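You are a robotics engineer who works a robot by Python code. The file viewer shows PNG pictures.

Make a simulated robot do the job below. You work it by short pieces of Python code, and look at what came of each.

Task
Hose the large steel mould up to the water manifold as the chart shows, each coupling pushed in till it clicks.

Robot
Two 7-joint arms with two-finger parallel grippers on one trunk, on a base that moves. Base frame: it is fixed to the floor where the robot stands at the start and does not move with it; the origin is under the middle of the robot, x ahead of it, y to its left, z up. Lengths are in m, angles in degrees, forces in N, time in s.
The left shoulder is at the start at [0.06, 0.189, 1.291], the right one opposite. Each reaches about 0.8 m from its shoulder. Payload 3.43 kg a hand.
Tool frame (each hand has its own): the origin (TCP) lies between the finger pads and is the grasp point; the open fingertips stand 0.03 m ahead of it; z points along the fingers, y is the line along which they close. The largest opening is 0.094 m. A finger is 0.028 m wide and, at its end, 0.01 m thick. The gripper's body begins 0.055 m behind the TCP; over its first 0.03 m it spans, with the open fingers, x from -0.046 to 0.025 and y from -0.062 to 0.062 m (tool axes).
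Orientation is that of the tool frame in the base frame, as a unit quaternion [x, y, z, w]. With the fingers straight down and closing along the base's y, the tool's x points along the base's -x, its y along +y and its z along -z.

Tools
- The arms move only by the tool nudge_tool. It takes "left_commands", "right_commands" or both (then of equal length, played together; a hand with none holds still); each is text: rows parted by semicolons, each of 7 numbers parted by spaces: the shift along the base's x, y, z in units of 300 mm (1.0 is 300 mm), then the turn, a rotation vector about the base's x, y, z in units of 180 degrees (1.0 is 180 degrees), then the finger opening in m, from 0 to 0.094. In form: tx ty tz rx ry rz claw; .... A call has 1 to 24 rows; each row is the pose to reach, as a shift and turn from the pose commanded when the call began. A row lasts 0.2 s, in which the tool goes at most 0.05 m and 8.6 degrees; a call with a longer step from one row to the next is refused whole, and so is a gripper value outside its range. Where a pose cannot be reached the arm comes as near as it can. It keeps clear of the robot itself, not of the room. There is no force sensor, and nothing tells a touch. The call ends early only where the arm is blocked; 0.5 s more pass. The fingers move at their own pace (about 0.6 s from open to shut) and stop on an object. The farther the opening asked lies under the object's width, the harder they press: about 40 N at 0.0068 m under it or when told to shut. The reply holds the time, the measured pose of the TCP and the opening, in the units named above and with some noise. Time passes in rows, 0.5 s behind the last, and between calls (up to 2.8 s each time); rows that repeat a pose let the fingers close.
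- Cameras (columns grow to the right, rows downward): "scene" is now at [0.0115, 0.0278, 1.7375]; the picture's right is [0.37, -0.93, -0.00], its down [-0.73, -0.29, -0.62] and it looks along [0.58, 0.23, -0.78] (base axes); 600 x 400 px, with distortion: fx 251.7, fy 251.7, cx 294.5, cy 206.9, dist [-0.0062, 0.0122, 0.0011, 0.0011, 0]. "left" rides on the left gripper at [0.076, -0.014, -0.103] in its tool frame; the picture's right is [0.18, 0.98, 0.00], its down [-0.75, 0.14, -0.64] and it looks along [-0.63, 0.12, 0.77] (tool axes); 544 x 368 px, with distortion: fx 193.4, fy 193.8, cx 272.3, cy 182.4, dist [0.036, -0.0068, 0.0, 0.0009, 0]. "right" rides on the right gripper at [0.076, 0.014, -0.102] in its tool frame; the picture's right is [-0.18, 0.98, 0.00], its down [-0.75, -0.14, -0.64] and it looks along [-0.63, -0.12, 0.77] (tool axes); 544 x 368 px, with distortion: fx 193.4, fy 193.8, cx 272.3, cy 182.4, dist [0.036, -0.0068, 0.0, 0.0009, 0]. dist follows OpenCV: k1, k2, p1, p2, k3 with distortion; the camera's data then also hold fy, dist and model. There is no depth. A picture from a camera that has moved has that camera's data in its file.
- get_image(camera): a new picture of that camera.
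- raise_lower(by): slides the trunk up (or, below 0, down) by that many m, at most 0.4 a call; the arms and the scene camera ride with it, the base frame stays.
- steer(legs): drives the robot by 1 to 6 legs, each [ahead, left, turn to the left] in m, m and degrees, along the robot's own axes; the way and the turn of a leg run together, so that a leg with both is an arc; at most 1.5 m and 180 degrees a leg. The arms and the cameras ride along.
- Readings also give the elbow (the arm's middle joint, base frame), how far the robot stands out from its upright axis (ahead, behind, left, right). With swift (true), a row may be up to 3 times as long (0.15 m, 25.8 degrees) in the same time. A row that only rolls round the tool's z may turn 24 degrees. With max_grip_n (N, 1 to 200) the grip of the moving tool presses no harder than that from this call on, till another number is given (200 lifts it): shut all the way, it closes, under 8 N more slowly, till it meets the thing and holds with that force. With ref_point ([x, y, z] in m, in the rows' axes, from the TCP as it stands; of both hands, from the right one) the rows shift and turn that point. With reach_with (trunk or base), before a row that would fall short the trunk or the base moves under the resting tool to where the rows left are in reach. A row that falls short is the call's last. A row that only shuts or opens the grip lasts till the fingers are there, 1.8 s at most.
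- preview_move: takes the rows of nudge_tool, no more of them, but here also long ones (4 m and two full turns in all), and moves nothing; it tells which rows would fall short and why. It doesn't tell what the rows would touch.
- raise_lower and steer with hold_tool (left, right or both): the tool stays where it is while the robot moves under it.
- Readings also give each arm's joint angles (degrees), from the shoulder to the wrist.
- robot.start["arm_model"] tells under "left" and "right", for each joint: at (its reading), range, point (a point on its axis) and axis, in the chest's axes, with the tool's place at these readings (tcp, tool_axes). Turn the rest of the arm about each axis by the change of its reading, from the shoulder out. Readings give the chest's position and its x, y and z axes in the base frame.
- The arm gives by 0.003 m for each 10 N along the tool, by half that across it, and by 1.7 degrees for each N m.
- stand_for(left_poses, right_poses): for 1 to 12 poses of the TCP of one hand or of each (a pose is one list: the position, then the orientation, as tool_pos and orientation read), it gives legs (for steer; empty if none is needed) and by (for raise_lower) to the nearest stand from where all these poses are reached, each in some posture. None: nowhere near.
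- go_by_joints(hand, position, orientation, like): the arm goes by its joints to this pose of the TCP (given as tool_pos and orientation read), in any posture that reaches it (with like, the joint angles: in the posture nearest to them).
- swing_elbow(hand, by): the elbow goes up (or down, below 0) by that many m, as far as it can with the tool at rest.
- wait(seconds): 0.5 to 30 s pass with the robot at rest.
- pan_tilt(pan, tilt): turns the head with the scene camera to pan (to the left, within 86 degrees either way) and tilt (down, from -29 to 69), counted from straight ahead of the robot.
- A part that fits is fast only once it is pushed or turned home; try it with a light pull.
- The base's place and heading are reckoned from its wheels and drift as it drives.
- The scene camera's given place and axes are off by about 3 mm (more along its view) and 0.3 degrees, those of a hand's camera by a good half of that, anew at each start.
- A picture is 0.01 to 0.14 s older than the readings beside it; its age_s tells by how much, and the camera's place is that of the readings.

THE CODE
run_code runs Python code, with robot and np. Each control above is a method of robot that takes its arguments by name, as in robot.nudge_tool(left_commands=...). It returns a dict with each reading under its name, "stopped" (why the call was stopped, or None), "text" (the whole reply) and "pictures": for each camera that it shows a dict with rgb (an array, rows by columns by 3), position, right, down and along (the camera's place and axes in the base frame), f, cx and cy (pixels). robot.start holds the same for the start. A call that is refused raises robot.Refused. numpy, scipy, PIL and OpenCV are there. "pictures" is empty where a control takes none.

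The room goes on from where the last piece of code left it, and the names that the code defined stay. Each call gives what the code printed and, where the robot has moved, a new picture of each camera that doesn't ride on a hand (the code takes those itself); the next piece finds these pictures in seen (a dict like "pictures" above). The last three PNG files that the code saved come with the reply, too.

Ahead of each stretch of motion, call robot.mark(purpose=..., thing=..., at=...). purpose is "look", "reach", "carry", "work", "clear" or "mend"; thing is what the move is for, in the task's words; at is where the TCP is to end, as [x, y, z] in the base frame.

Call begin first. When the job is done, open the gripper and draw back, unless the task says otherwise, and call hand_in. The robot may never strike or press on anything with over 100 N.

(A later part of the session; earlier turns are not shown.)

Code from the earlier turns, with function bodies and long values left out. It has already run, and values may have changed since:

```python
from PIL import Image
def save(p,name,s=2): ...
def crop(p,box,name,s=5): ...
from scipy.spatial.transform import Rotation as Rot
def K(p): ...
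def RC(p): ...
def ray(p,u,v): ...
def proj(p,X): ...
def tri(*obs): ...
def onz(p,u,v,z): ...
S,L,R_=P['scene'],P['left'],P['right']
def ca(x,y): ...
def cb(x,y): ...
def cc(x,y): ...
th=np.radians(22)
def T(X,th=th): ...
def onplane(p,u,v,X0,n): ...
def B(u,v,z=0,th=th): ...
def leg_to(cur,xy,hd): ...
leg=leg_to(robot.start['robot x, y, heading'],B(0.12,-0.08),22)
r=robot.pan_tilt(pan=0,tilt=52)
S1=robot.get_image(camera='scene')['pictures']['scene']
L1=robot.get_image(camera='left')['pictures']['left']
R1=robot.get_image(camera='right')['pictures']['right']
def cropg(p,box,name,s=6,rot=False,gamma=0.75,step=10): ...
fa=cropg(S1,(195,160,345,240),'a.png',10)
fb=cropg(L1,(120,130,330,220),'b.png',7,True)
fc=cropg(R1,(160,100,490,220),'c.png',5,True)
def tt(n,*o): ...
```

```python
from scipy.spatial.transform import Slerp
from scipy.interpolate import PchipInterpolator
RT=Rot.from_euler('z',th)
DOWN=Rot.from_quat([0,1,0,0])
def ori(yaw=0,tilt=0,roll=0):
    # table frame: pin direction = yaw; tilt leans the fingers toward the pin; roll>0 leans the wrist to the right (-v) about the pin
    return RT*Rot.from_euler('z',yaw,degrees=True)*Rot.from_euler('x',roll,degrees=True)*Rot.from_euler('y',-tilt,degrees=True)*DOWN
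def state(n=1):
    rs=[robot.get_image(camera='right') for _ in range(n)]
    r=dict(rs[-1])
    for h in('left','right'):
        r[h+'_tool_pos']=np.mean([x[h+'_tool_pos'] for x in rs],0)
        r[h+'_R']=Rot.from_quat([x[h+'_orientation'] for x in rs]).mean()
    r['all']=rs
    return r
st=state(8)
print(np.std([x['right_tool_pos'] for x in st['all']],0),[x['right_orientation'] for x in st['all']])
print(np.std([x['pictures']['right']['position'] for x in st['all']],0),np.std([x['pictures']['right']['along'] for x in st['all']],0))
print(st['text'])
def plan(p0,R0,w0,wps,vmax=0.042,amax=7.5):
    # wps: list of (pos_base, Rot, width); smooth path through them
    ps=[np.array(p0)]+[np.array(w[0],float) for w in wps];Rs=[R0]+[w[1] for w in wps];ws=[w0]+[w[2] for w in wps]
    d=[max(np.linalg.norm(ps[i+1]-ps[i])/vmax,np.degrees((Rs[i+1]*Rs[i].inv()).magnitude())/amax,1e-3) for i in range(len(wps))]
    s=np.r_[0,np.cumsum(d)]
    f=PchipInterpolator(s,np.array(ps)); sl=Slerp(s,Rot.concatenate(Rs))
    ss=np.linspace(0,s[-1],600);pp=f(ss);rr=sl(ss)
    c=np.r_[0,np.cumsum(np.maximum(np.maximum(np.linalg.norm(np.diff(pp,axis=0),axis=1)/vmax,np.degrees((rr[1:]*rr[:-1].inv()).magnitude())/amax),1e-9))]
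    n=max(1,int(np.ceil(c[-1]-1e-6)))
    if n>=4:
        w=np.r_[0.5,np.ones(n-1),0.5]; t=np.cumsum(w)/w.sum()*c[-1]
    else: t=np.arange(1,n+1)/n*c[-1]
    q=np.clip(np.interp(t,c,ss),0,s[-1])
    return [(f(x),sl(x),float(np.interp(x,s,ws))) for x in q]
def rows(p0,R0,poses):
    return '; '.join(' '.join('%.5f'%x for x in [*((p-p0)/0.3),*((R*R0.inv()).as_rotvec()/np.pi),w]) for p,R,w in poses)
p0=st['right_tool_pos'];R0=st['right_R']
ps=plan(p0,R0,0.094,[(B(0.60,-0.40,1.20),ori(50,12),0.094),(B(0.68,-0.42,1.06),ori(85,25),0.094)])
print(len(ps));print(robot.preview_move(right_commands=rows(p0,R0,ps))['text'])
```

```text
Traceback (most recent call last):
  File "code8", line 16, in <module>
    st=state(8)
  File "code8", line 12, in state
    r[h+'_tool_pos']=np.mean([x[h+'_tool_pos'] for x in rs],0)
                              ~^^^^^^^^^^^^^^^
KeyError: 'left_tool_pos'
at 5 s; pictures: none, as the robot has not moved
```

```python
g=robot.get_image(camera='right');print(g.keys(),g['text'])
gs=[robot.get_image(camera='right')['pictures']['right'] for _ in range(6)]
print(np.array([x['position'] for x in gs]),np.array([x['along'] for x in gs]))
print(np.abs(gs[0]['rgb'].astype(int)-gs[1]['rgb']).mean())
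last=r
print(last['right_tool_pos'],last['right_orientation'])
def plan(p0,R0,w0,wps,vmax=0.042,amax=7.5):
    ps=[np.array(p0)]+[np.array(w[0],float) for w in wps];Rs=[R0]+[w[1] for w in wps];ws=[w0]+[w[2] for w in wps]
    d=[max(np.linalg.norm(ps[i+1]-ps[i])/vmax,np.degrees((Rs[i+1]*Rs[i].inv()).magnitude())/amax,1e-3) for i in range(len(wps))]
    s=np.r_[0,np.cumsum(d)]
    f=PchipInterpolator(s,np.array(ps)); sl=Slerp(s,Rot.concatenate(Rs))
    ss=np.linspace(0,s[-1],600);pp=f(ss);rr=sl(ss)
    c=np.r_[0,np.cumsum(np.maximum(np.maximum(np.linalg.norm(np.diff(pp,axis=0),axis=1)/vmax,np.degrees((rr[1:]*rr[:-1].inv()).magnitude())/amax),1e-9))]
    n=max(1,int(np.ceil(c[-1]-1e-6)))
    if n>=4:
        w=np.r_[0.5,np.ones(n-1),0.5]; t=np.cumsum(w)/w.sum()*c[-1]
    else: t=np.arange(1,n+1)/n*c[-1]
    q=np.clip(np.interp(t,c,ss),0,s[-1])
    return [(f(x),sl(x),float(np.interp(x,s,ws))) for x in q]
def rows(p0,R0,poses):
    return '; '.join(' '.join('%.5f'%x for x in [*((p-p0)/0.3),*((R*R0.inv()).as_rotvec()/np.pi),w]) for p,R,w in poses)
p0=np.array(last['right_tool_pos']);R0=Rot.from_quat(last['right_orientation'])
ps=plan(p0,R0,0.094,[(B(0.60,-0.40,1.20),ori(50,12),0.094),(B(0.68,-0.42,1.06),ori(85,25),0.094)])
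print(len(ps));pv=robot.preview_move(right_commands=rows(p0,R0,ps));print(pv)
```

```text
dict_keys(['stopped', 'text', 'taken', 'pictures']) taken
[[ 0.4121 -0.0693  1.4546]
 [ 0.4121 -0.0693  1.4546]
 [ 0.4121 -0.0693  1.4546]
 [ 0.4121 -0.0693  1.4546]
 [ 0.4121 -0.0693  1.4546]
 [ 0.4121 -0.0693  1.4546]] [[ 0.6295  0.1232 -0.7672]
 [ 0.6295  0.1232 -0.7672]
 [ 0.6295  0.1232 -0.7672]
 [ 0.6295  0.1232 -0.7672]
 [ 0.6295  0.1232 -0.7672]
 [ 0.6295  0.1232 -0.7672]]
5.460882552749361
[0.4885, -0.055, 1.3519] [-0.189, 0.982, 0.0, -0.002]
14
{'stopped': None, 'text': 'right hand would fall short: row 13, 14 (row 13: joint 6 at its end (1 is at the shoulder); short by 0.006 m and 1.0 degrees; another posture of the arm reaches the last pose; with reach_with the robot looks for a place from which the rows are in reach)', 'right hand would fall short': 'row 13, 14 (row 13: joint 6 at its end (1 is at the shoulder); short by 0.006 m and 1.0 degrees; another posture of the arm reaches the last pose; with reach_with the robot looks for a place from which the rows are in reach)', 'pictures': {}}
at 5 s; pictures: scene
```

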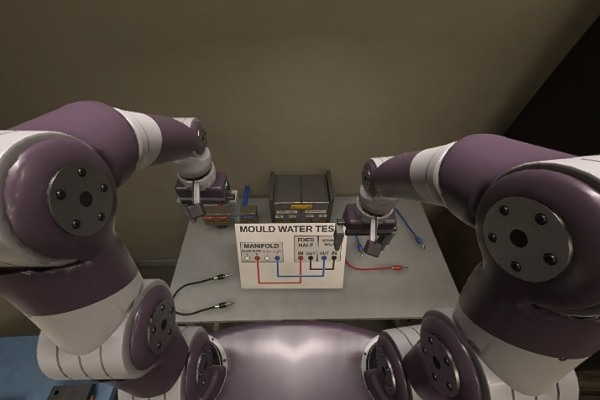

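```python
def pic(c,n=6):
    gs=[robot.get_image(camera=c)['pictures'][c] for _ in range(n)]
    p=dict(gs[-1]);p['rgb']=np.clip(np.mean([g['rgb'].astype(float) for g in gs],0)+.5,0,255).astype(np.uint8);return p
CMD={}
def sync(r):
    global last
    last=r
    for h in('left','right'):CMD[h]=(np.array(r[h+'_tool_pos']),Rot.from_quat(r[h+'_orientation']),CMD[h][2] if h in CMD else 0.094)
sync(last)
def show(r,h):
    R=RT.inv()*Rot.from_quat(r[h+'_orientation'])*DOWN.inv()
    e=R.as_euler('ZXY',degrees=True)
    print('t',r['time_s'],h,'T',T(r[h+'_tool_pos']),'yaw,tilt,roll',np.round([e[0],-e[2],e[1]],1),'w',r[h+'_width'],'q',r[h+'_joint angles'],'elb',T(r[h+'_elbow']),'chest',T(r['chest position']),'stopped',r['stopped'])
def pre(h,wps,**k):
    p0,R0,w0=CMD[h];ps=plan(p0,R0,w0,wps,**k)
    if len(ps)>24:
        idx=np.unique(np.round(np.linspace(0,len(ps)-1,24)).astype(int));ps2=[ps[i] for i in idx]
    else: ps2=ps
    t=robot.preview_move(**{h+'_commands':rows(p0,R0,ps2)})['text'];print(len(ps),t);return ps
def play(h,ps,**kw):
    global last
    n=int(np.ceil(len(ps)/24));m=int(np.ceil(len(ps)/n))
    for i in range(0,len(ps),m):
        p0,R0,w0=CMD[h];ch=ps[i:i+m]
        r=robot.nudge_tool(**{h+'_commands':rows(p0,R0,ch)},**kw);last=r
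        CMD[h]=ch[-1];show(r,h)
        err=np.array(r[h+'_tool_pos'])-ch[-1][0]
        print('  err',T(err),np.round(np.degrees((Rot.from_quat(r[h+'_orientation'])*ch[-1][1].inv()).magnitude()),2))
        if r['stopped']:
            print(r['text']);CMD[h]=(np.array(r[h+'_tool_pos']),Rot.from_quat(r[h+'_orientation']),ch[-1][2]);break
    return r
def go(h,wps,vmax=0.042,amax=7.5,**kw):
    p0,R0,w0=CMD[h];return play(h,plan(p0,R0,w0,wps,vmax,amax),**kw)
wp=[(B(0.58,-0.39,1.22),ori(50,10),0.094),(B(0.655,-0.41,1.06),ori(85,22),0.094)]
ps=pre('right',wp)
```

```text
13 every row is in reach
at 5 s; pictures: scene
```

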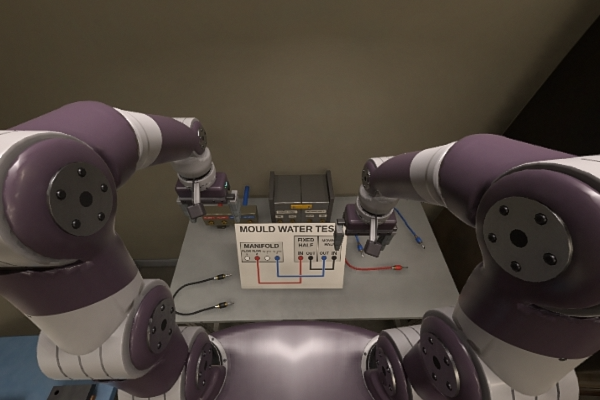

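```python
robot.mark(purpose='reach',thing='blue hose coupling',at=B(0.655,-0.41,1.06).tolist())
r=play('right',ps)
R2=pic('right');S2=pic('scene');L2=pic('left')
fr=cropg(R2,(0,0,544,368),'r.png',3,True,step=20)
fs=cropg(S2,(160,150,480,340),'s.png',5,step=20)
```

```text
t 8.9 right T [ 0.6553 -0.4106  1.0613] yaw,tilt,roll [84.8 22.3  0.1] w 0.0941 q [24.9, 75.1, 8.7, 55.5, 26.9, 51.8, -128.9] elb [ 0.4631 -0.3994  1.4322] chest [ 0.1211 -0.0796  1.4107] stopped None
  err [ 0.0003 -0.0006  0.0013] 0.39
at 9 s; pictures: scene, r.png, s.png
```

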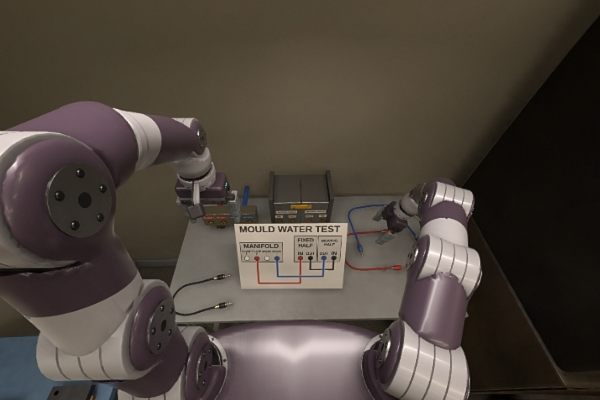

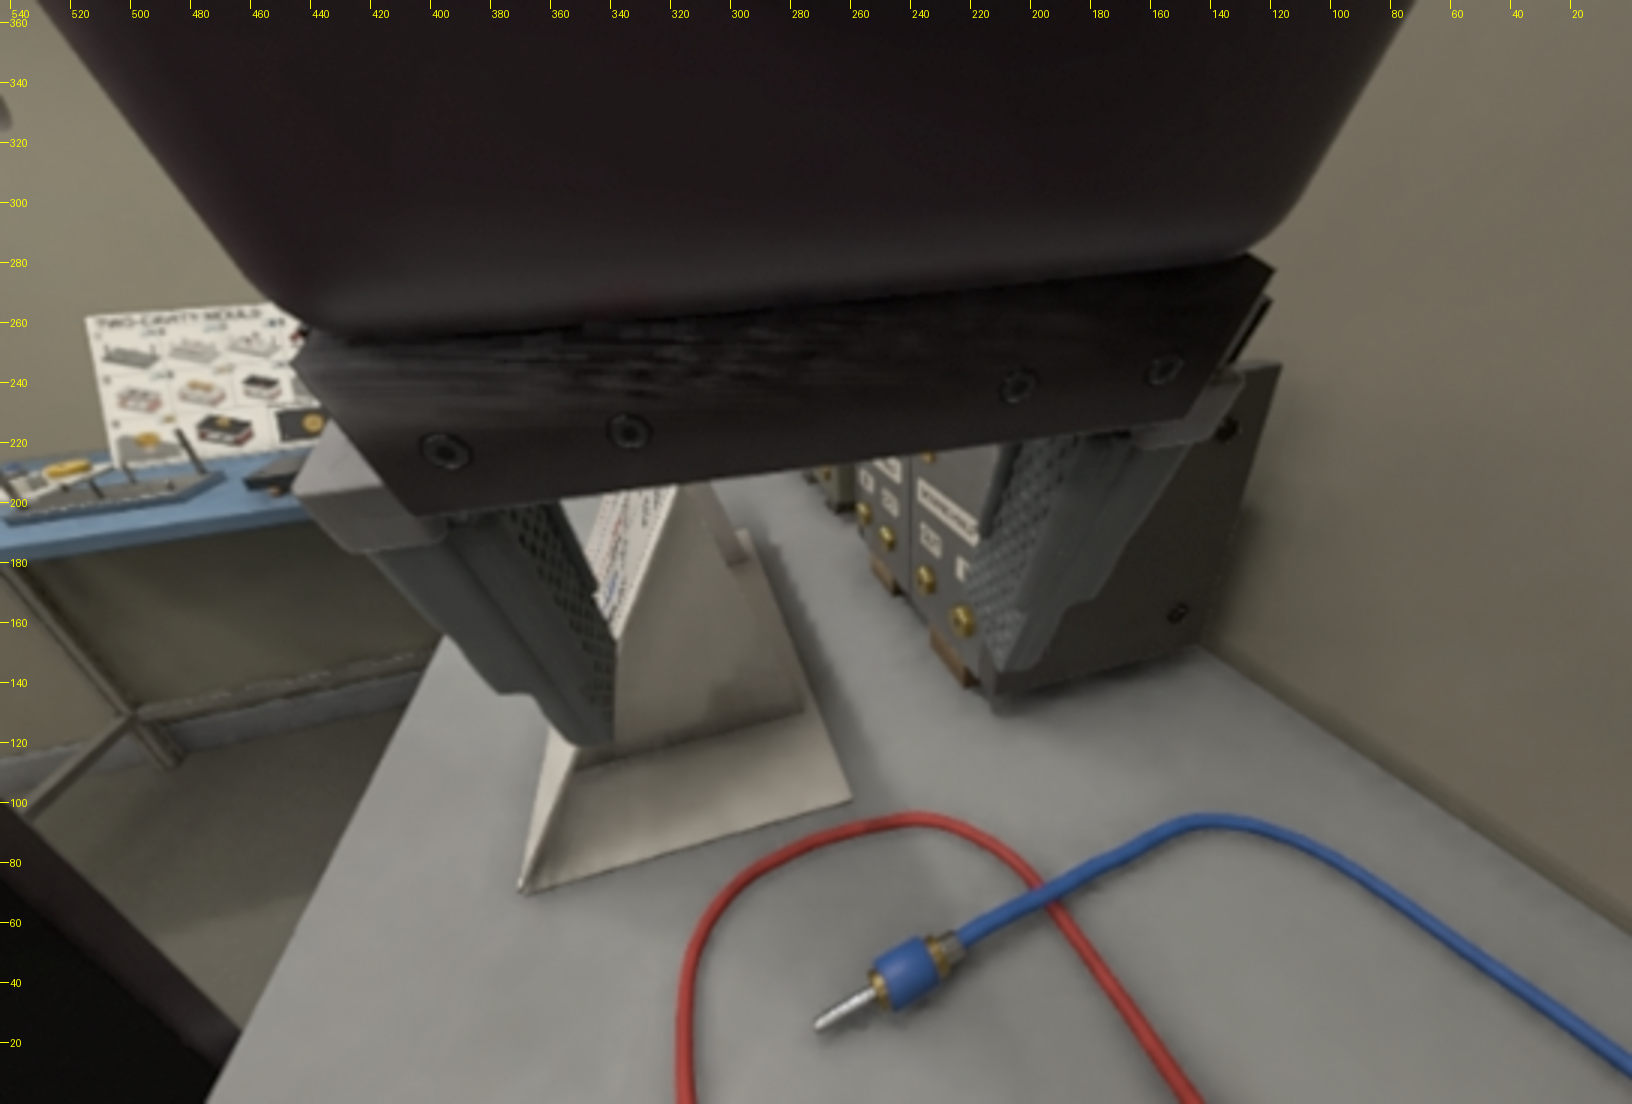

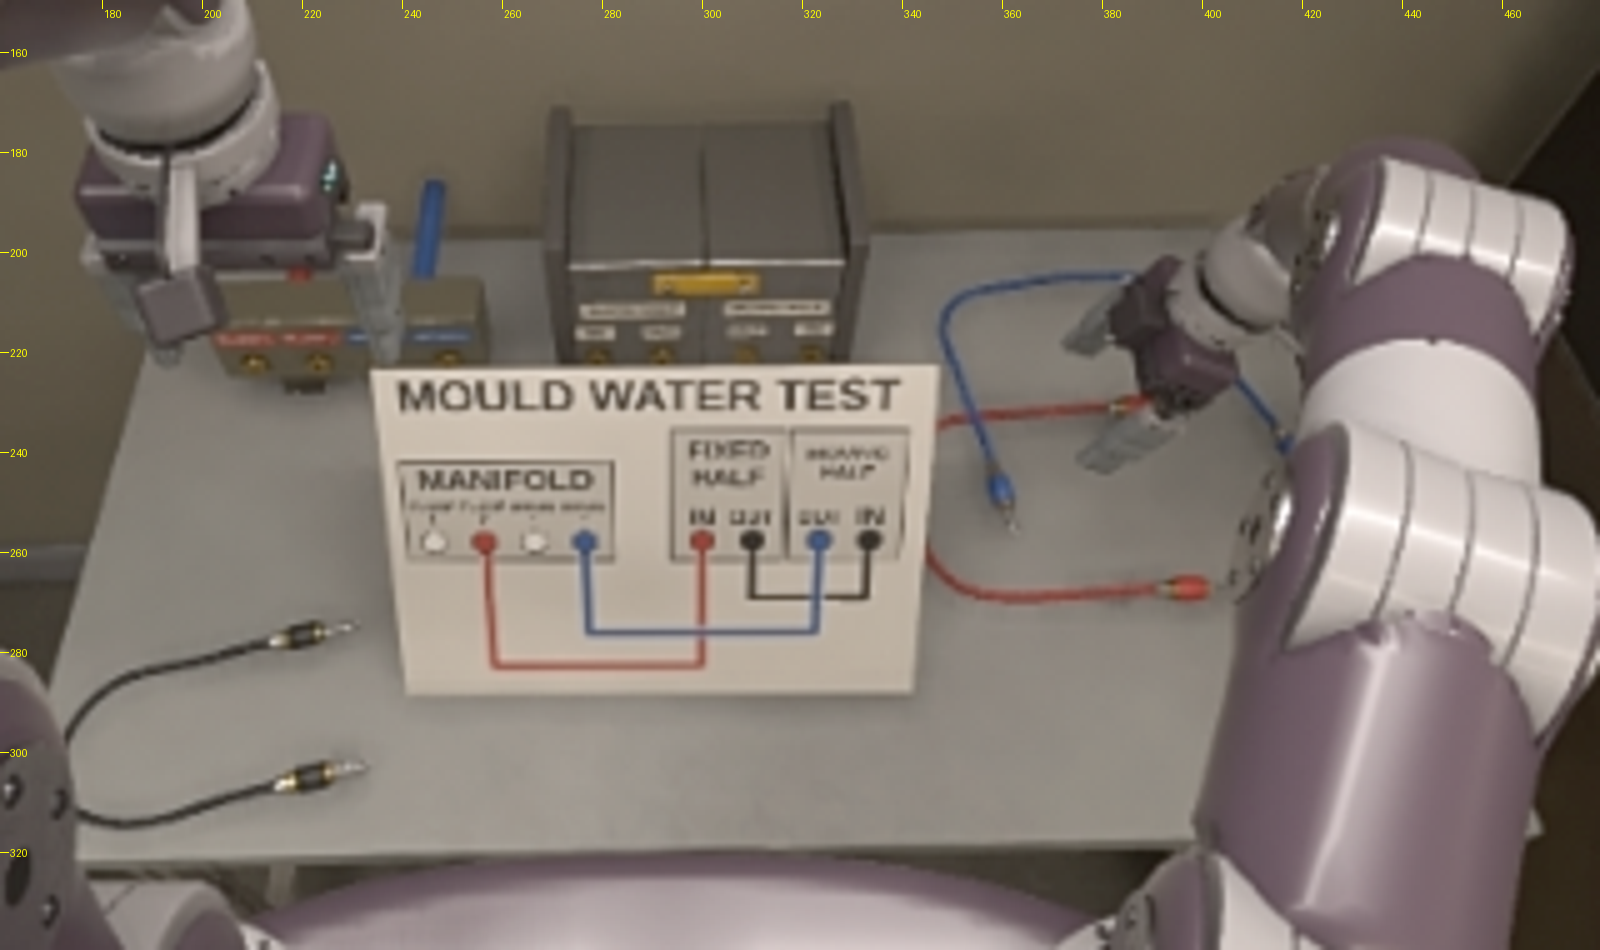

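```python
for n,q in dict(plateFR=(523,892),plateBR=(852,798),plateBL=(746,530),ribRfront=(572,772),ribRback=(805,711),ribLback=(747,564),mouldfoot=(1000,715),mouldback=(1197,645),tableedge=(205,1103),tableedge2=(445,637)).items():
    print(n,T(onz(*fr(*q),0.83)))
tt('movIN',fs(812,356),fr(961,621));tt('movOUT',fs(746,357),fr(926,579));tt('fixOUT',fs(662,358),fr(886,538));tt('fixIN',fs(597,359),fr(864,514))
tt('ret2',fs(449,360),fr(826,472))
tt('blue tip',fs(1014,529),fr(817,1026));tt('blue sleeve',fs(1000,489),fr(908,972))
fa=cropg(R2,(200,120,330,220),'a.png',11,True)
fb=cropg(R2,(200,10,290,70),'b.png',14,True)
fc=cropg(R2,(230,50,400,220),'c.png',7,True)
```

```text
plateFR [ 0.5097 -0.2841  0.83  ]
plateBR [ 0.6954 -0.2846  0.83  ]
plateBL [0.6945 0.1171 0.83  ]
ribRfront [ 0.5267 -0.2063  0.83  ]
ribRback [ 0.6865 -0.2036  0.83  ]
ribLback [0.682  0.0322 0.83  ]
mouldfoot [ 0.814 -0.252  0.83 ]
mouldback [ 0.9933 -0.2332  0.83  ]
tableedge [ 0.3978 -0.338   0.83  ]
tableedge2 [0.3966 0.0018 0.83  ]
movIN [ 0.8052 -0.2119  0.8869] [0.0029 0.0029]
movOUT [ 0.8061 -0.1503  0.8862] [0.0019 0.0019]
fixOUT [ 0.8034 -0.0718  0.8875] [0.0028 0.0028]
fixIN [ 0.8035 -0.0111  0.8862] [0.0028 0.0028]
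ret2 [0.8039 0.1275 0.8844] [0.0033 0.0033]
blue tip [ 0.6494 -0.3879  0.8369] [0.0057 0.0057]
blue sleeve [ 0.6924 -0.3812  0.835 ] [0.0034 0.0034]
at 9 s; pictures: a.png, b.png, c.png
```

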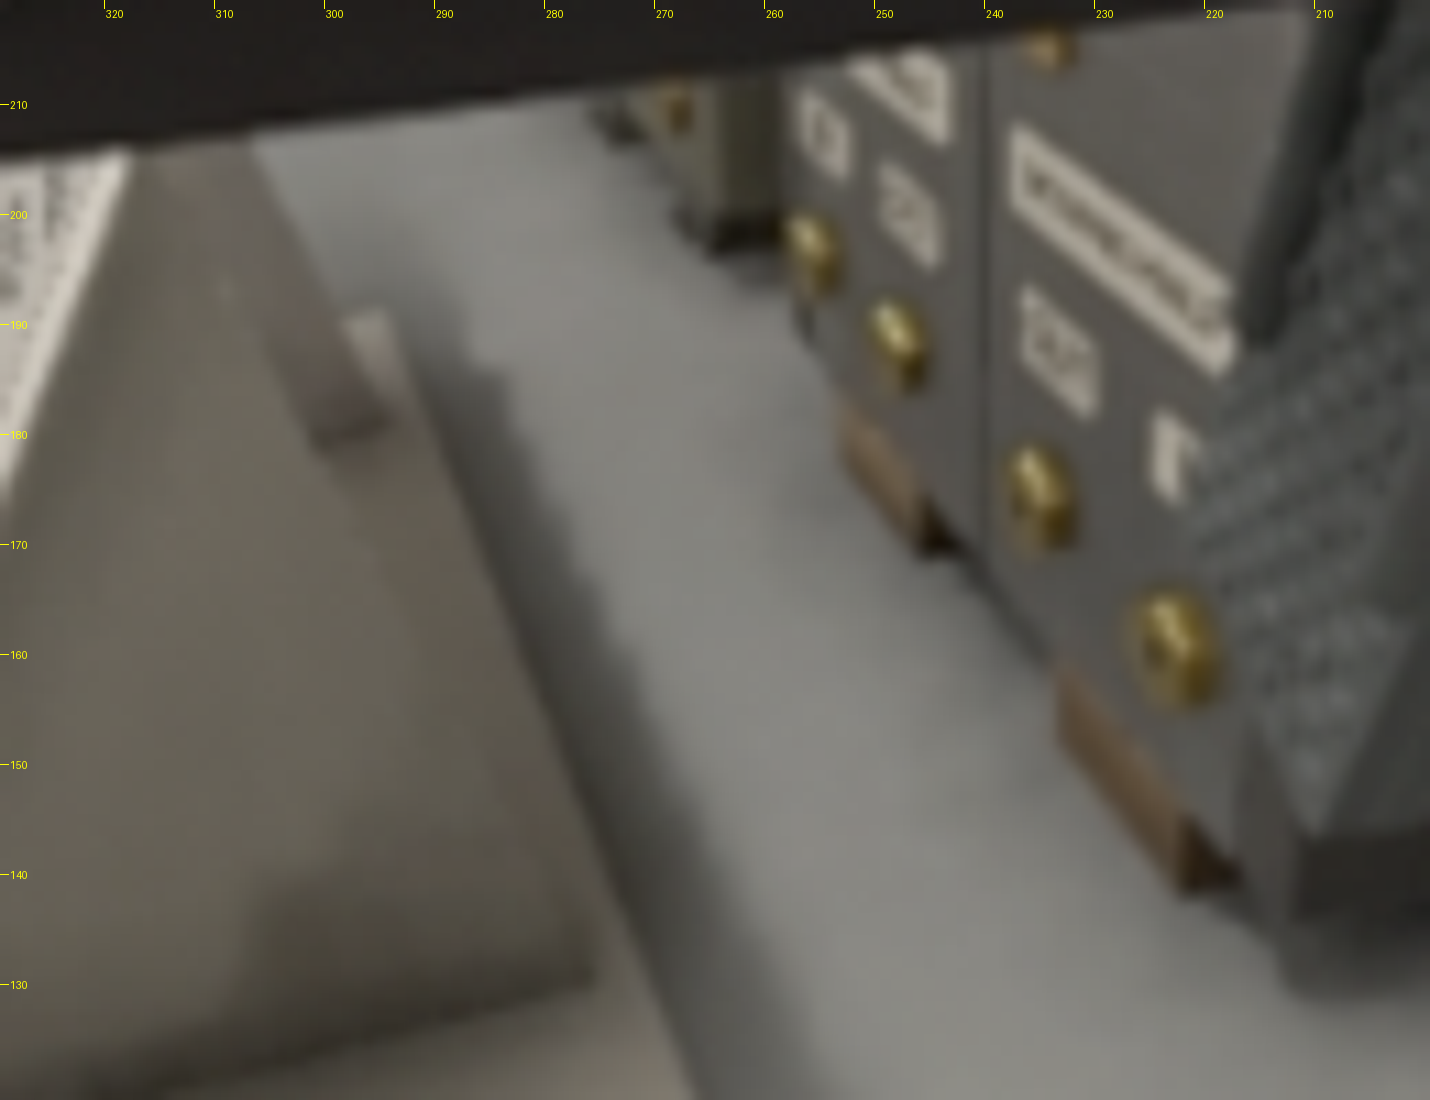

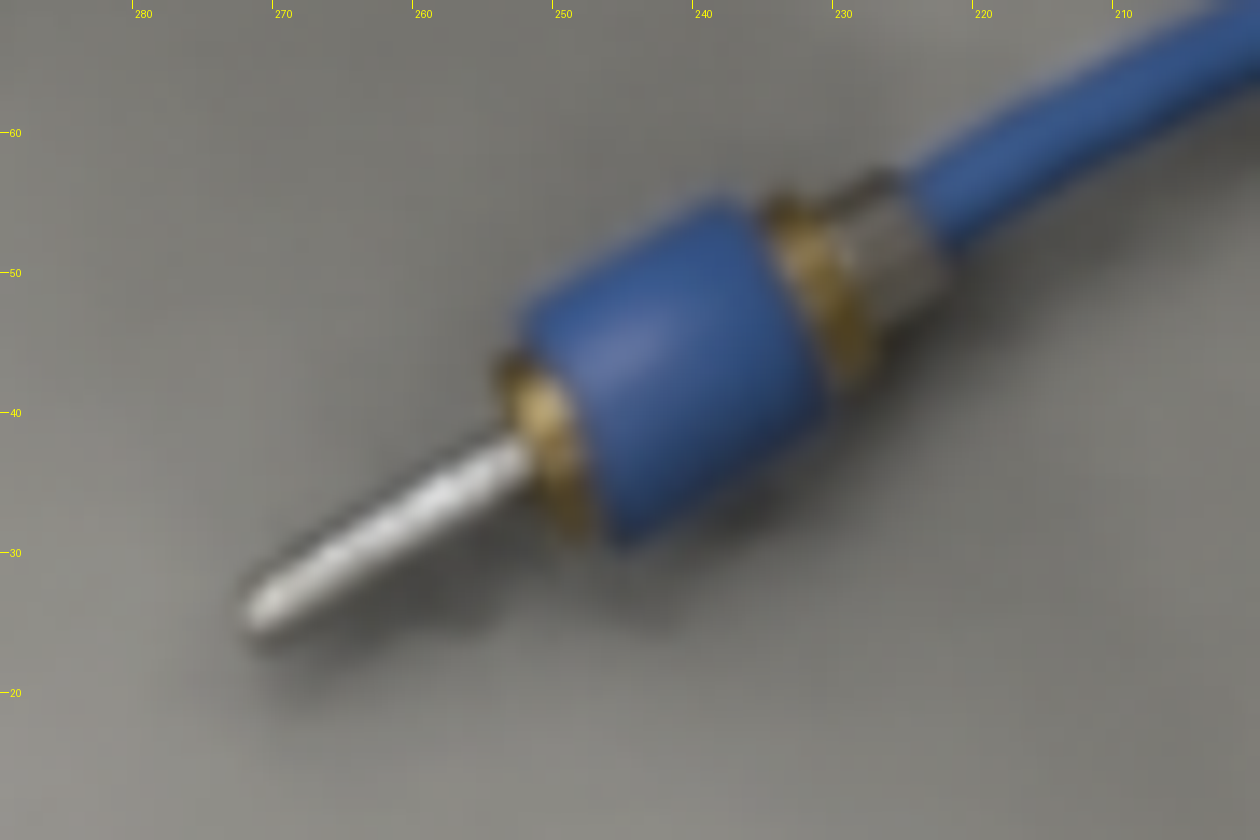

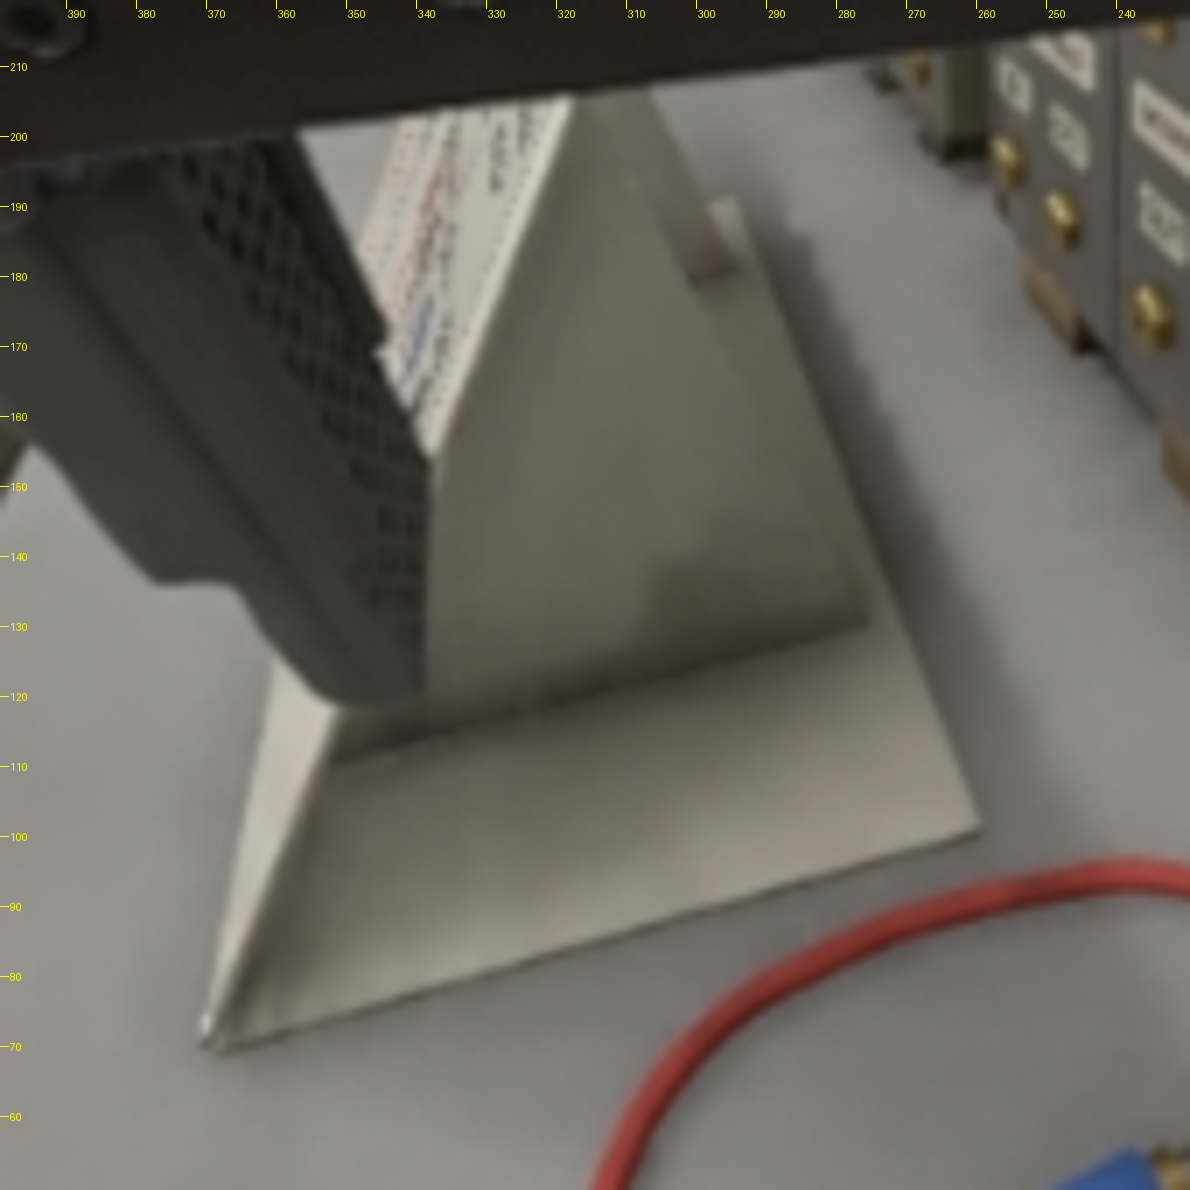

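```python
for q in [(0,800),(120,915),(240,1030)]:
    print([T(onplane(*fr(*q),B(0,v),B(0,1))) for v in(-0.08,-0.18)])
AM=robot.start['arm_model']
def fk(h,q):
    m=AM[h];R=np.eye(3);t=np.zeros(3);pts=[];axs=[]
    for i in range(7):
        a=np.array(m['axis'][i]);a=a/np.linalg.norm(a);p=np.array(m['point'][i])
        pts.append(R@p+t);axs.append(R@a)
        Ri=Rot.from_rotvec(a*np.radians(q[i]-m['at'][i])).as_matrix()
        t=t+R@(p-Ri@p);R=R@Ri
    return R@np.array(m['tcp'])+t,R@np.array(m['tool_axes']).T,np.array(pts),np.array(axs)
from scipy.optimize import least_squares
def ik(h,pT,RTool,stand,q0,reg=0.002):
    # stand: (u,v,z,heading rel. table); pT in table frame; RTool base-frame Rot
    Rc=Rot.from_euler('z',stand[3],degrees=True)
    p=Rc.inv().apply(np.array(pT)-stand[:3]);Rm=(Rc.inv()*RT.inv()*RTool).as_matrix()
    rg=np.array(AM[h]['range'],float);lo=rg[:,0]+1.5;hi=rg[:,1]-1.5
    q0=np.clip(q0,lo+.01,hi-.01)
    def f(q):
        a,b,_,_=fk(h,q);return np.r_[(a-p)*5,Rot.from_matrix(b@Rm.T).as_rotvec(),reg*np.radians(q-q0)]
    s=least_squares(f,q0,bounds=(lo,hi),x_scale=30,max_nfev=60);e=f(s.x)
    pts=Rc.apply(fk(h,s.x)[2])+stand[:3]
    return s.x,np.linalg.norm(e[:3])/5,np.degrees(np.linalg.norm(e[3:6])),pts
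c=T(last['chest position']);print(c)
a,b,pts,_=fk('right',last['right_joint angles']);print(a+c,T(last['right_tool_pos']),pts+c)
nrm=np.array([-np.cos(np.radians(30)),0,0.5]);slope=np.array([0.5,0,np.cos(np.radians(30))])
def chartR(alpha,sgn):
    z=-np.cos(np.radians(alpha))*slope+np.sin(np.radians(alpha))*np.array([0,1,0]);y=sgn*nrm;x=np.cross(y,z)
    return RT*Rot.from_matrix(np.array([x,y,z]).T)
rng=np.random.default_rng(0)
import time;t0=time.time()
for h,al_list,v in(('right',[45,60,75,90],-0.258),('left',[-45,-60,-75,-90],0.12)):
  qc=np.array(last[h+'_joint angles'])
  for al in al_list:
    for sg in(1,-1):
      best=None
      for k in range(3):
        q0=qc.copy()
        if k: q0[4]=[0,90,-90][k];q0[5]=-60;q0[6]=0
        q,ep,er,pts=ik(h,[0.62,v,1.025],chartR(al,sg),np.array([0.2,-0.08,1.41,0]),q0)
        if ep<0.002 and er<1: print(h,al,sg,k,np.round(q),'camx',T(chartR(al,sg).apply([1,0,0])).round(2))
print(time.time()-t0)
```

```text
[array([ 0.1336, -0.08  ,  0.8162]), array([ 0.2472, -0.18  ,  0.8872])]
[array([ 0.1333, -0.08  ,  0.6806]), array([ 0.2469, -0.18  ,  0.7826])]
[array([ 0.1337, -0.08  ,  0.4963]), array([ 0.2472, -0.18  ,  0.6404])]
[ 0.1211 -0.0796  1.4107]
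[ 0.6568 -0.4093  1.0627] [ 0.6553 -0.4106  1.0613] [[ 0.1802 -0.2685  1.3111]
 [ 0.1801 -0.2685  1.4111]
 [ 0.3193 -0.3331  1.452 ]
 [ 0.4659 -0.4011  1.4348]
 [ 0.5409 -0.4359  1.3919]
 [ 0.6498 -0.4865  1.2525]
 [ 0.6522 -0.4601  1.1877]]
right 45 1 2 [  17.   83.   10.   63. -143.  -70.   57.] camx [-0.35 -0.71 -0.61]
right 45 -1 0 [  17.   85.    5.   66. -142.  -69. -123.] camx [0.35 0.71 0.61]
right 45 -1 2 [  17.   79.   22.   54. -143.  -72. -122.] camx [0.35 0.71 0.61]
right 60 1 2 [  22.   90.    9.   59. -134.  -79.   51.] camx [-0.43 -0.5  -0.75]
right 60 -1 0 [  22.   91.    6.   61. -134.  -79. -129.] camx [0.43 0.5  0.75]
right 60 -1 2 [  22.   85.   23.   47. -134.  -81. -127.] camx [0.43 0.5  0.75]
right 75 1 2 [  26.   98.    8.   53. -126.  -89.   48.] camx [-0.48 -0.26 -0.84]
right 75 -1 0 [  26.   99.    6.   54. -126.  -89. -132.] camx [0.48 0.26 0.84]
right 75 -1 2 [  26.   92.   24.   39. -126.  -91. -129.] camx [0.48 0.26 0.84]
right 90 1 2 [  28.  108.    5.   46. -117. -100.   48.] camx [-0.5   0.   -0.87]
right 90 -1 0 [  28.  108.    6.   45. -117. -100. -132.] camx [ 0.5  -0.    0.87]
right 90 -1 2 [  28.  103.   23.   29. -116. -102. -128.] camx [ 0.5  -0.    0.87]
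left -45 1 2 [  20.   88.    3.   65. -145.  -71. -123.] camx [ 0.35 -0.71  0.61]
left -45 -1 2 [  20.   89.   -1.   68. -145.  -71.   57.] camx [-0.35  0.71 -0.61]
left -60 1 2 [  25.   94.    2.   60. -136.  -81. -128.] camx [ 0.43 -0.5   0.75]
left -60 -1 1 [  25.   96.   -3.   63. -136.  -81.   52.] camx [-0.43  0.5  -0.75]
left -60 -1 2 [  25.   96.   -2.   62. -136.  -81.   52.] camx [-0.43  0.5  -0.75]
left -75 1 2 [  28.  103.    1.   53. -128.  -91. -130.] camx [ 0.48 -0.26  0.84]
left -75 -1 1 [  28.  104.   -3.   56. -128.  -91.   49.] camx [-0.48  0.26 -0.84]
left -75 -1 2 [  28.  104.   -3.   56. -128.  -91.   49.] camx [-0.48  0.26 -0.84]
left -90 1 2 [  31.  112.   -1.   45. -119. -102. -130.] camx [ 0.5  -0.    0.87]
left -90 -1 1 [  31.  114.   -4.   47. -119. -102.   50.] camx [-0.5   0.   -0.87]
left -90 -1 2 [  31.  114.   -5.   48. -119. -102.   50.] camx [-0.5   0.   -0.87]
5.91062068939209
at 9 s; pictures: none, as the robot has not moved
```

```python
qc=np.array(last['right_joint angles'])
top=np.array([0.657,0,1.086])
for su,sv,sz in[(0.24,-0.08,1.41),(0.28,-0.08,1.41),(0.28,-0.08,1.33),(0.30,-0.15,1.41),(0.26,-0.15,1.41)]:
  for al in(0,15):
    out=[]
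    for du in(0.0,-0.11):
      for back in(0.012,-0.05):
        p=top-slope*back+[du,-0.10,0]
        q,ep,er,pts=ik('right',p,chartR(al,1),np.array([su,sv,sz,0]),qc)
        out.append('%s %.3f %.1f'%(np.round(q).astype(int),ep,er))
    print(su,sv,sz,al,*out,sep=' | ')
print('legs',[T(onz(S,*q,z)) for q,z in[((408,320),0),((417,302),0.04),((412,283),0.3)]], T(onz(S2,216,326,0.6)),T(onz(S2,216,326,0.3)))
fa=cropg(S,(220,270,480,400),'a.png',6,gamma=0.5)
fb=cropg(R_,(150,0,544,200),'b.png',4,gamma=0.5,step=20)
```

```text
0.24 | -0.08 | 1.41 | 0 | [-20  77 -12  87  12  53 -79] 0.005 3.2 | [-19  69 -12  90  12  53 -79] 0.014 8.0 | [-26  55  20  93  19  41 -82] 0.000 0.0 | [-24  49  17  92  15  50 -79] 0.000 0.0
0.24 | -0.08 | 1.41 | 15 | [-14  78 -12  89  27  53 -93] 0.001 0.9 | [-14  70 -12  92  26  53 -91] 0.009 5.7 | [ -19   53   23   96   40   39 -105] 0.000 0.0 | [-17  48  19  96  33  47 -97] 0.000 0.0
0.28 | -0.08 | 1.41 | 0 | [-22  63  15  78  14  53 -79] 0.000 0.0 | [-21  68 -12  96  13  53 -79] 0.007 4.0 | [-29  52  22 100  25  35 -85] 0.000 0.0 | [-27  46  19 100  19  44 -80] 0.000 0.0
0.28 | -0.08 | 1.41 | 15 | [-16  61  17  82  30  50 -96] 0.000 0.0 | [-15  68 -12  98  27  53 -93] 0.003 1.6 | [ -21   49   28  102   48   34 -113] 0.000 0.0 | [ -19   44   22  104   38   41 -102] 0.000 0.0
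0.28 | -0.08 | 1.33 | 0 | [-22  62 -12 103  14  53 -78] 0.004 2.2 | [-21  54 -12 105  12  53 -78] 0.015 8.4 | [-29  39  19 109  21  42 -81] 0.000 0.0 | [-27  34  15 106  16  53 -77] 0.000 0.0
0.28 | -0.08 | 1.33 | 15 | [-16  55   2  98  28  53 -93] 0.000 0.0 | [-15  54 -12 107  27  53 -90] 0.010 5.8 | [ -21   37   22  113   41   39 -104] 0.000 0.0 | [-19  32  17 111  33  49 -95] 0.000 0.0
0.3 | -0.15 | 1.41 | 0 | [-31  74  -5  86  19  53 -74] 0.000 0.0 | [-30  69 -12  93  17  53 -73] 0.008 4.6 | [-40  54  20  96  31  38 -80] 0.000 0.0 | [-37  48  17  96  25  46 -75] 0.000 0.0
0.3 | -0.15 | 1.41 | 15 | [-25  62  16  81  36  49 -91] 0.000 0.0 | [-24  69 -12  95  32  53 -87] 0.001 0.9 | [ -34   50   27   99   57   35 -108] 0.000 0.0 | [-31  45  21 102  46  41 -98] 0.000 0.0
0.26 | -0.15 | 1.41 | 0 | [-29  78 -12  85  17  53 -74] 0.006 3.8 | [-28  70 -12  88  16  53 -73] 0.014 8.5 | [-36  57  18  89  25  44 -76] 0.000 0.0 | [-34  52  15  89  21  52 -73] 0.000 0.0
0.26 | -0.15 | 1.41 | 15 | [-23  79 -12  87  32  53 -88] 0.000 0.2 | [-22  71 -12  90  31  53 -86] 0.007 4.8 | [ -30   54   22   94   48   39 -101] 0.000 0.0 | [-28  49  18  95  39  46 -93] 0.000 0.0
legs [array([ 0.453 , -0.7171,  0.    ]), array([ 0.5542, -0.7918,  0.04  ]), array([ 0.5817, -0.672 ,  0.3   ])] [0.4195 0.2827 0.6   ] [0.4869 0.3694 0.3   ]
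at 9 s; pictures: a.png, b.png
```

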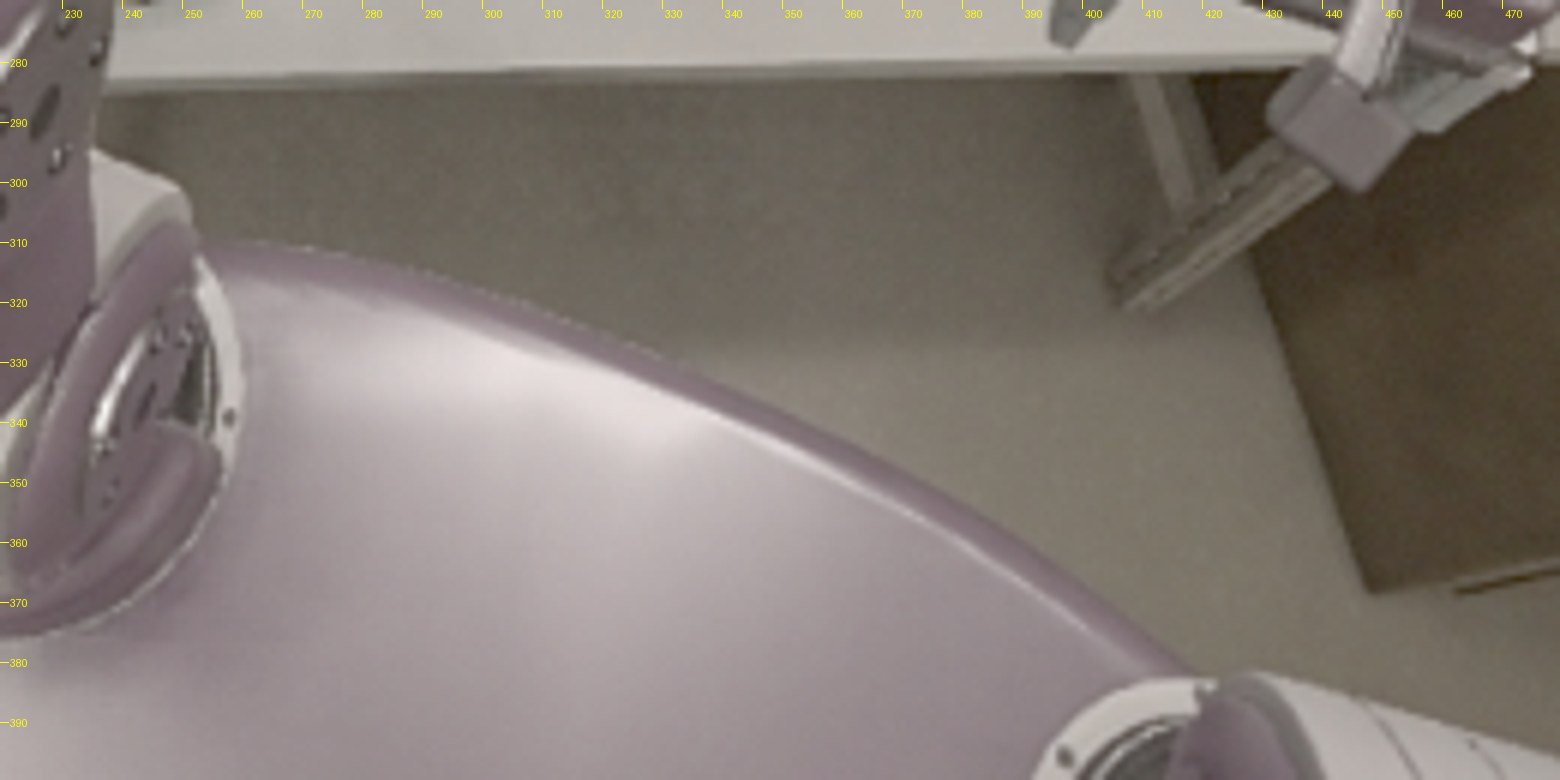

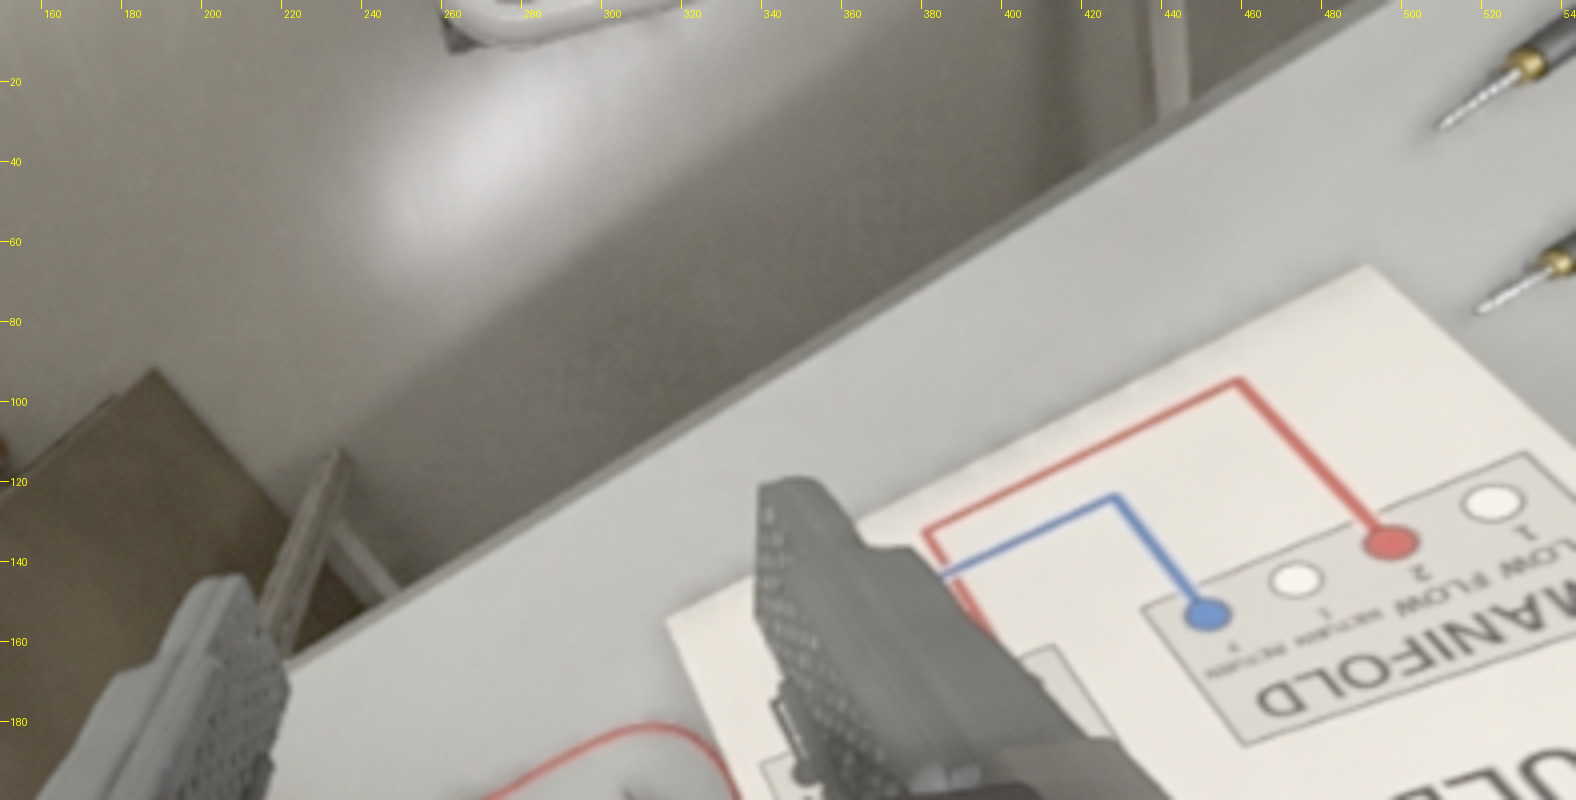

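```python
print([T(onplane(*fr(0,y),B(0,-0.12),B(0,1))).round(2) for y in (330,450,600,750)])
robot.mark(purpose='reach',thing='chart, which blocks the mould ports',at=B(0.69,-0.10,1.14).tolist())
r=robot.steer(legs=[[0.185,-0.04,0]],hold_tool='right')
print(r['text']);sync(r);show(r,'right');show(r,'left')
g=top+[0,-0.10,0]
RG=chartR(15,1);zf=T(RG.apply([0,0,1]))
wp=[(B(0.675,-0.35,1.15),Slerp([0,1],Rot.concatenate([CMD['right'][1],RG]))(0.45),0.08),(B(*(g-zf*0.06+[0,-0.04,0.01])),RG,0.06),(B(*(g-zf*0.055)),RG,0.06)]
ps=pre('right',wp)
S3=pic('scene');R3=pic('right');L3=pic('left')
fs=cropg(S3,(130,170,480,400),'s.png',4,step=20);fl=cropg(L3,(0,0,544,260),'l.png',3,True,step=20)
```

```text
[array([ 0.33, -0.12,  1.11]), array([ 0.3 , -0.12,  1.06]), array([ 0.25, -0.12,  0.98]), array([ 0.2 , -0.12,  0.88])]
time_s: 13.2
left_tool_pos: [0.6011, 0.3114, 1.39]
left_orientation: [-0.188, 0.982, 0.0, 0.0]
left_width: 0.094
left_joint angles: [-0.3, 7.5, -3.3, 121.2, 0.0, 54.6, 0.2]
left_elbow: [0.373, 0.2243, 1.7237]
right_tool_pos: [0.7622, -0.1361, 1.0615]
right_orientation: [0.788, -0.585, -0.156, -0.115]
right_width: 0.0941
right_joint angles: [32.0, 44.4, 35.7, 94.2, 51.9, 25.4, -168.0]
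right_elbow: [0.7206, -0.1993, 1.5174]
trunk travel left (down, up): [-0.983, 0.007]
robot x, y, heading: [0.3292, 0.0032, 21.9]
stands out: [0.416, 0.262, 0.256, 0.428]
chest position: [0.3306, 0.0015, 1.4109]
chest axes: [[0.9288, 0.3705, -0.0016], [-0.3705, 0.9288, 0.0008], [0.0018, -0.0002, 1.0]]
head pan, tilt: [-0.1, 52.0]
t 13.2 right T [ 0.6557 -0.4117  1.0615] yaw,tilt,roll [84.8 22.3  0.1] w 0.0941 q [32.0, 44.4, 35.7, 94.2, 51.9, 25.4, -168.0] elb [ 0.5935 -0.4547  1.5174] chest [ 0.3071 -0.1225  1.4109] stopped None
t 13.2 left T [0.674  0.0635 1.39  ] yaw,tilt,roll [-0.3 -0.   0. ] w 0.094 q [-0.3, 7.5, -3.3, 121.2, 0.0, 54.6, 0.2] elb [0.4299 0.0682 1.7237] chest [ 0.3071 -0.1225  1.4109] stopped None
10 every row is in reach
at 13 s; pictures: scene, s.png, l.png
```

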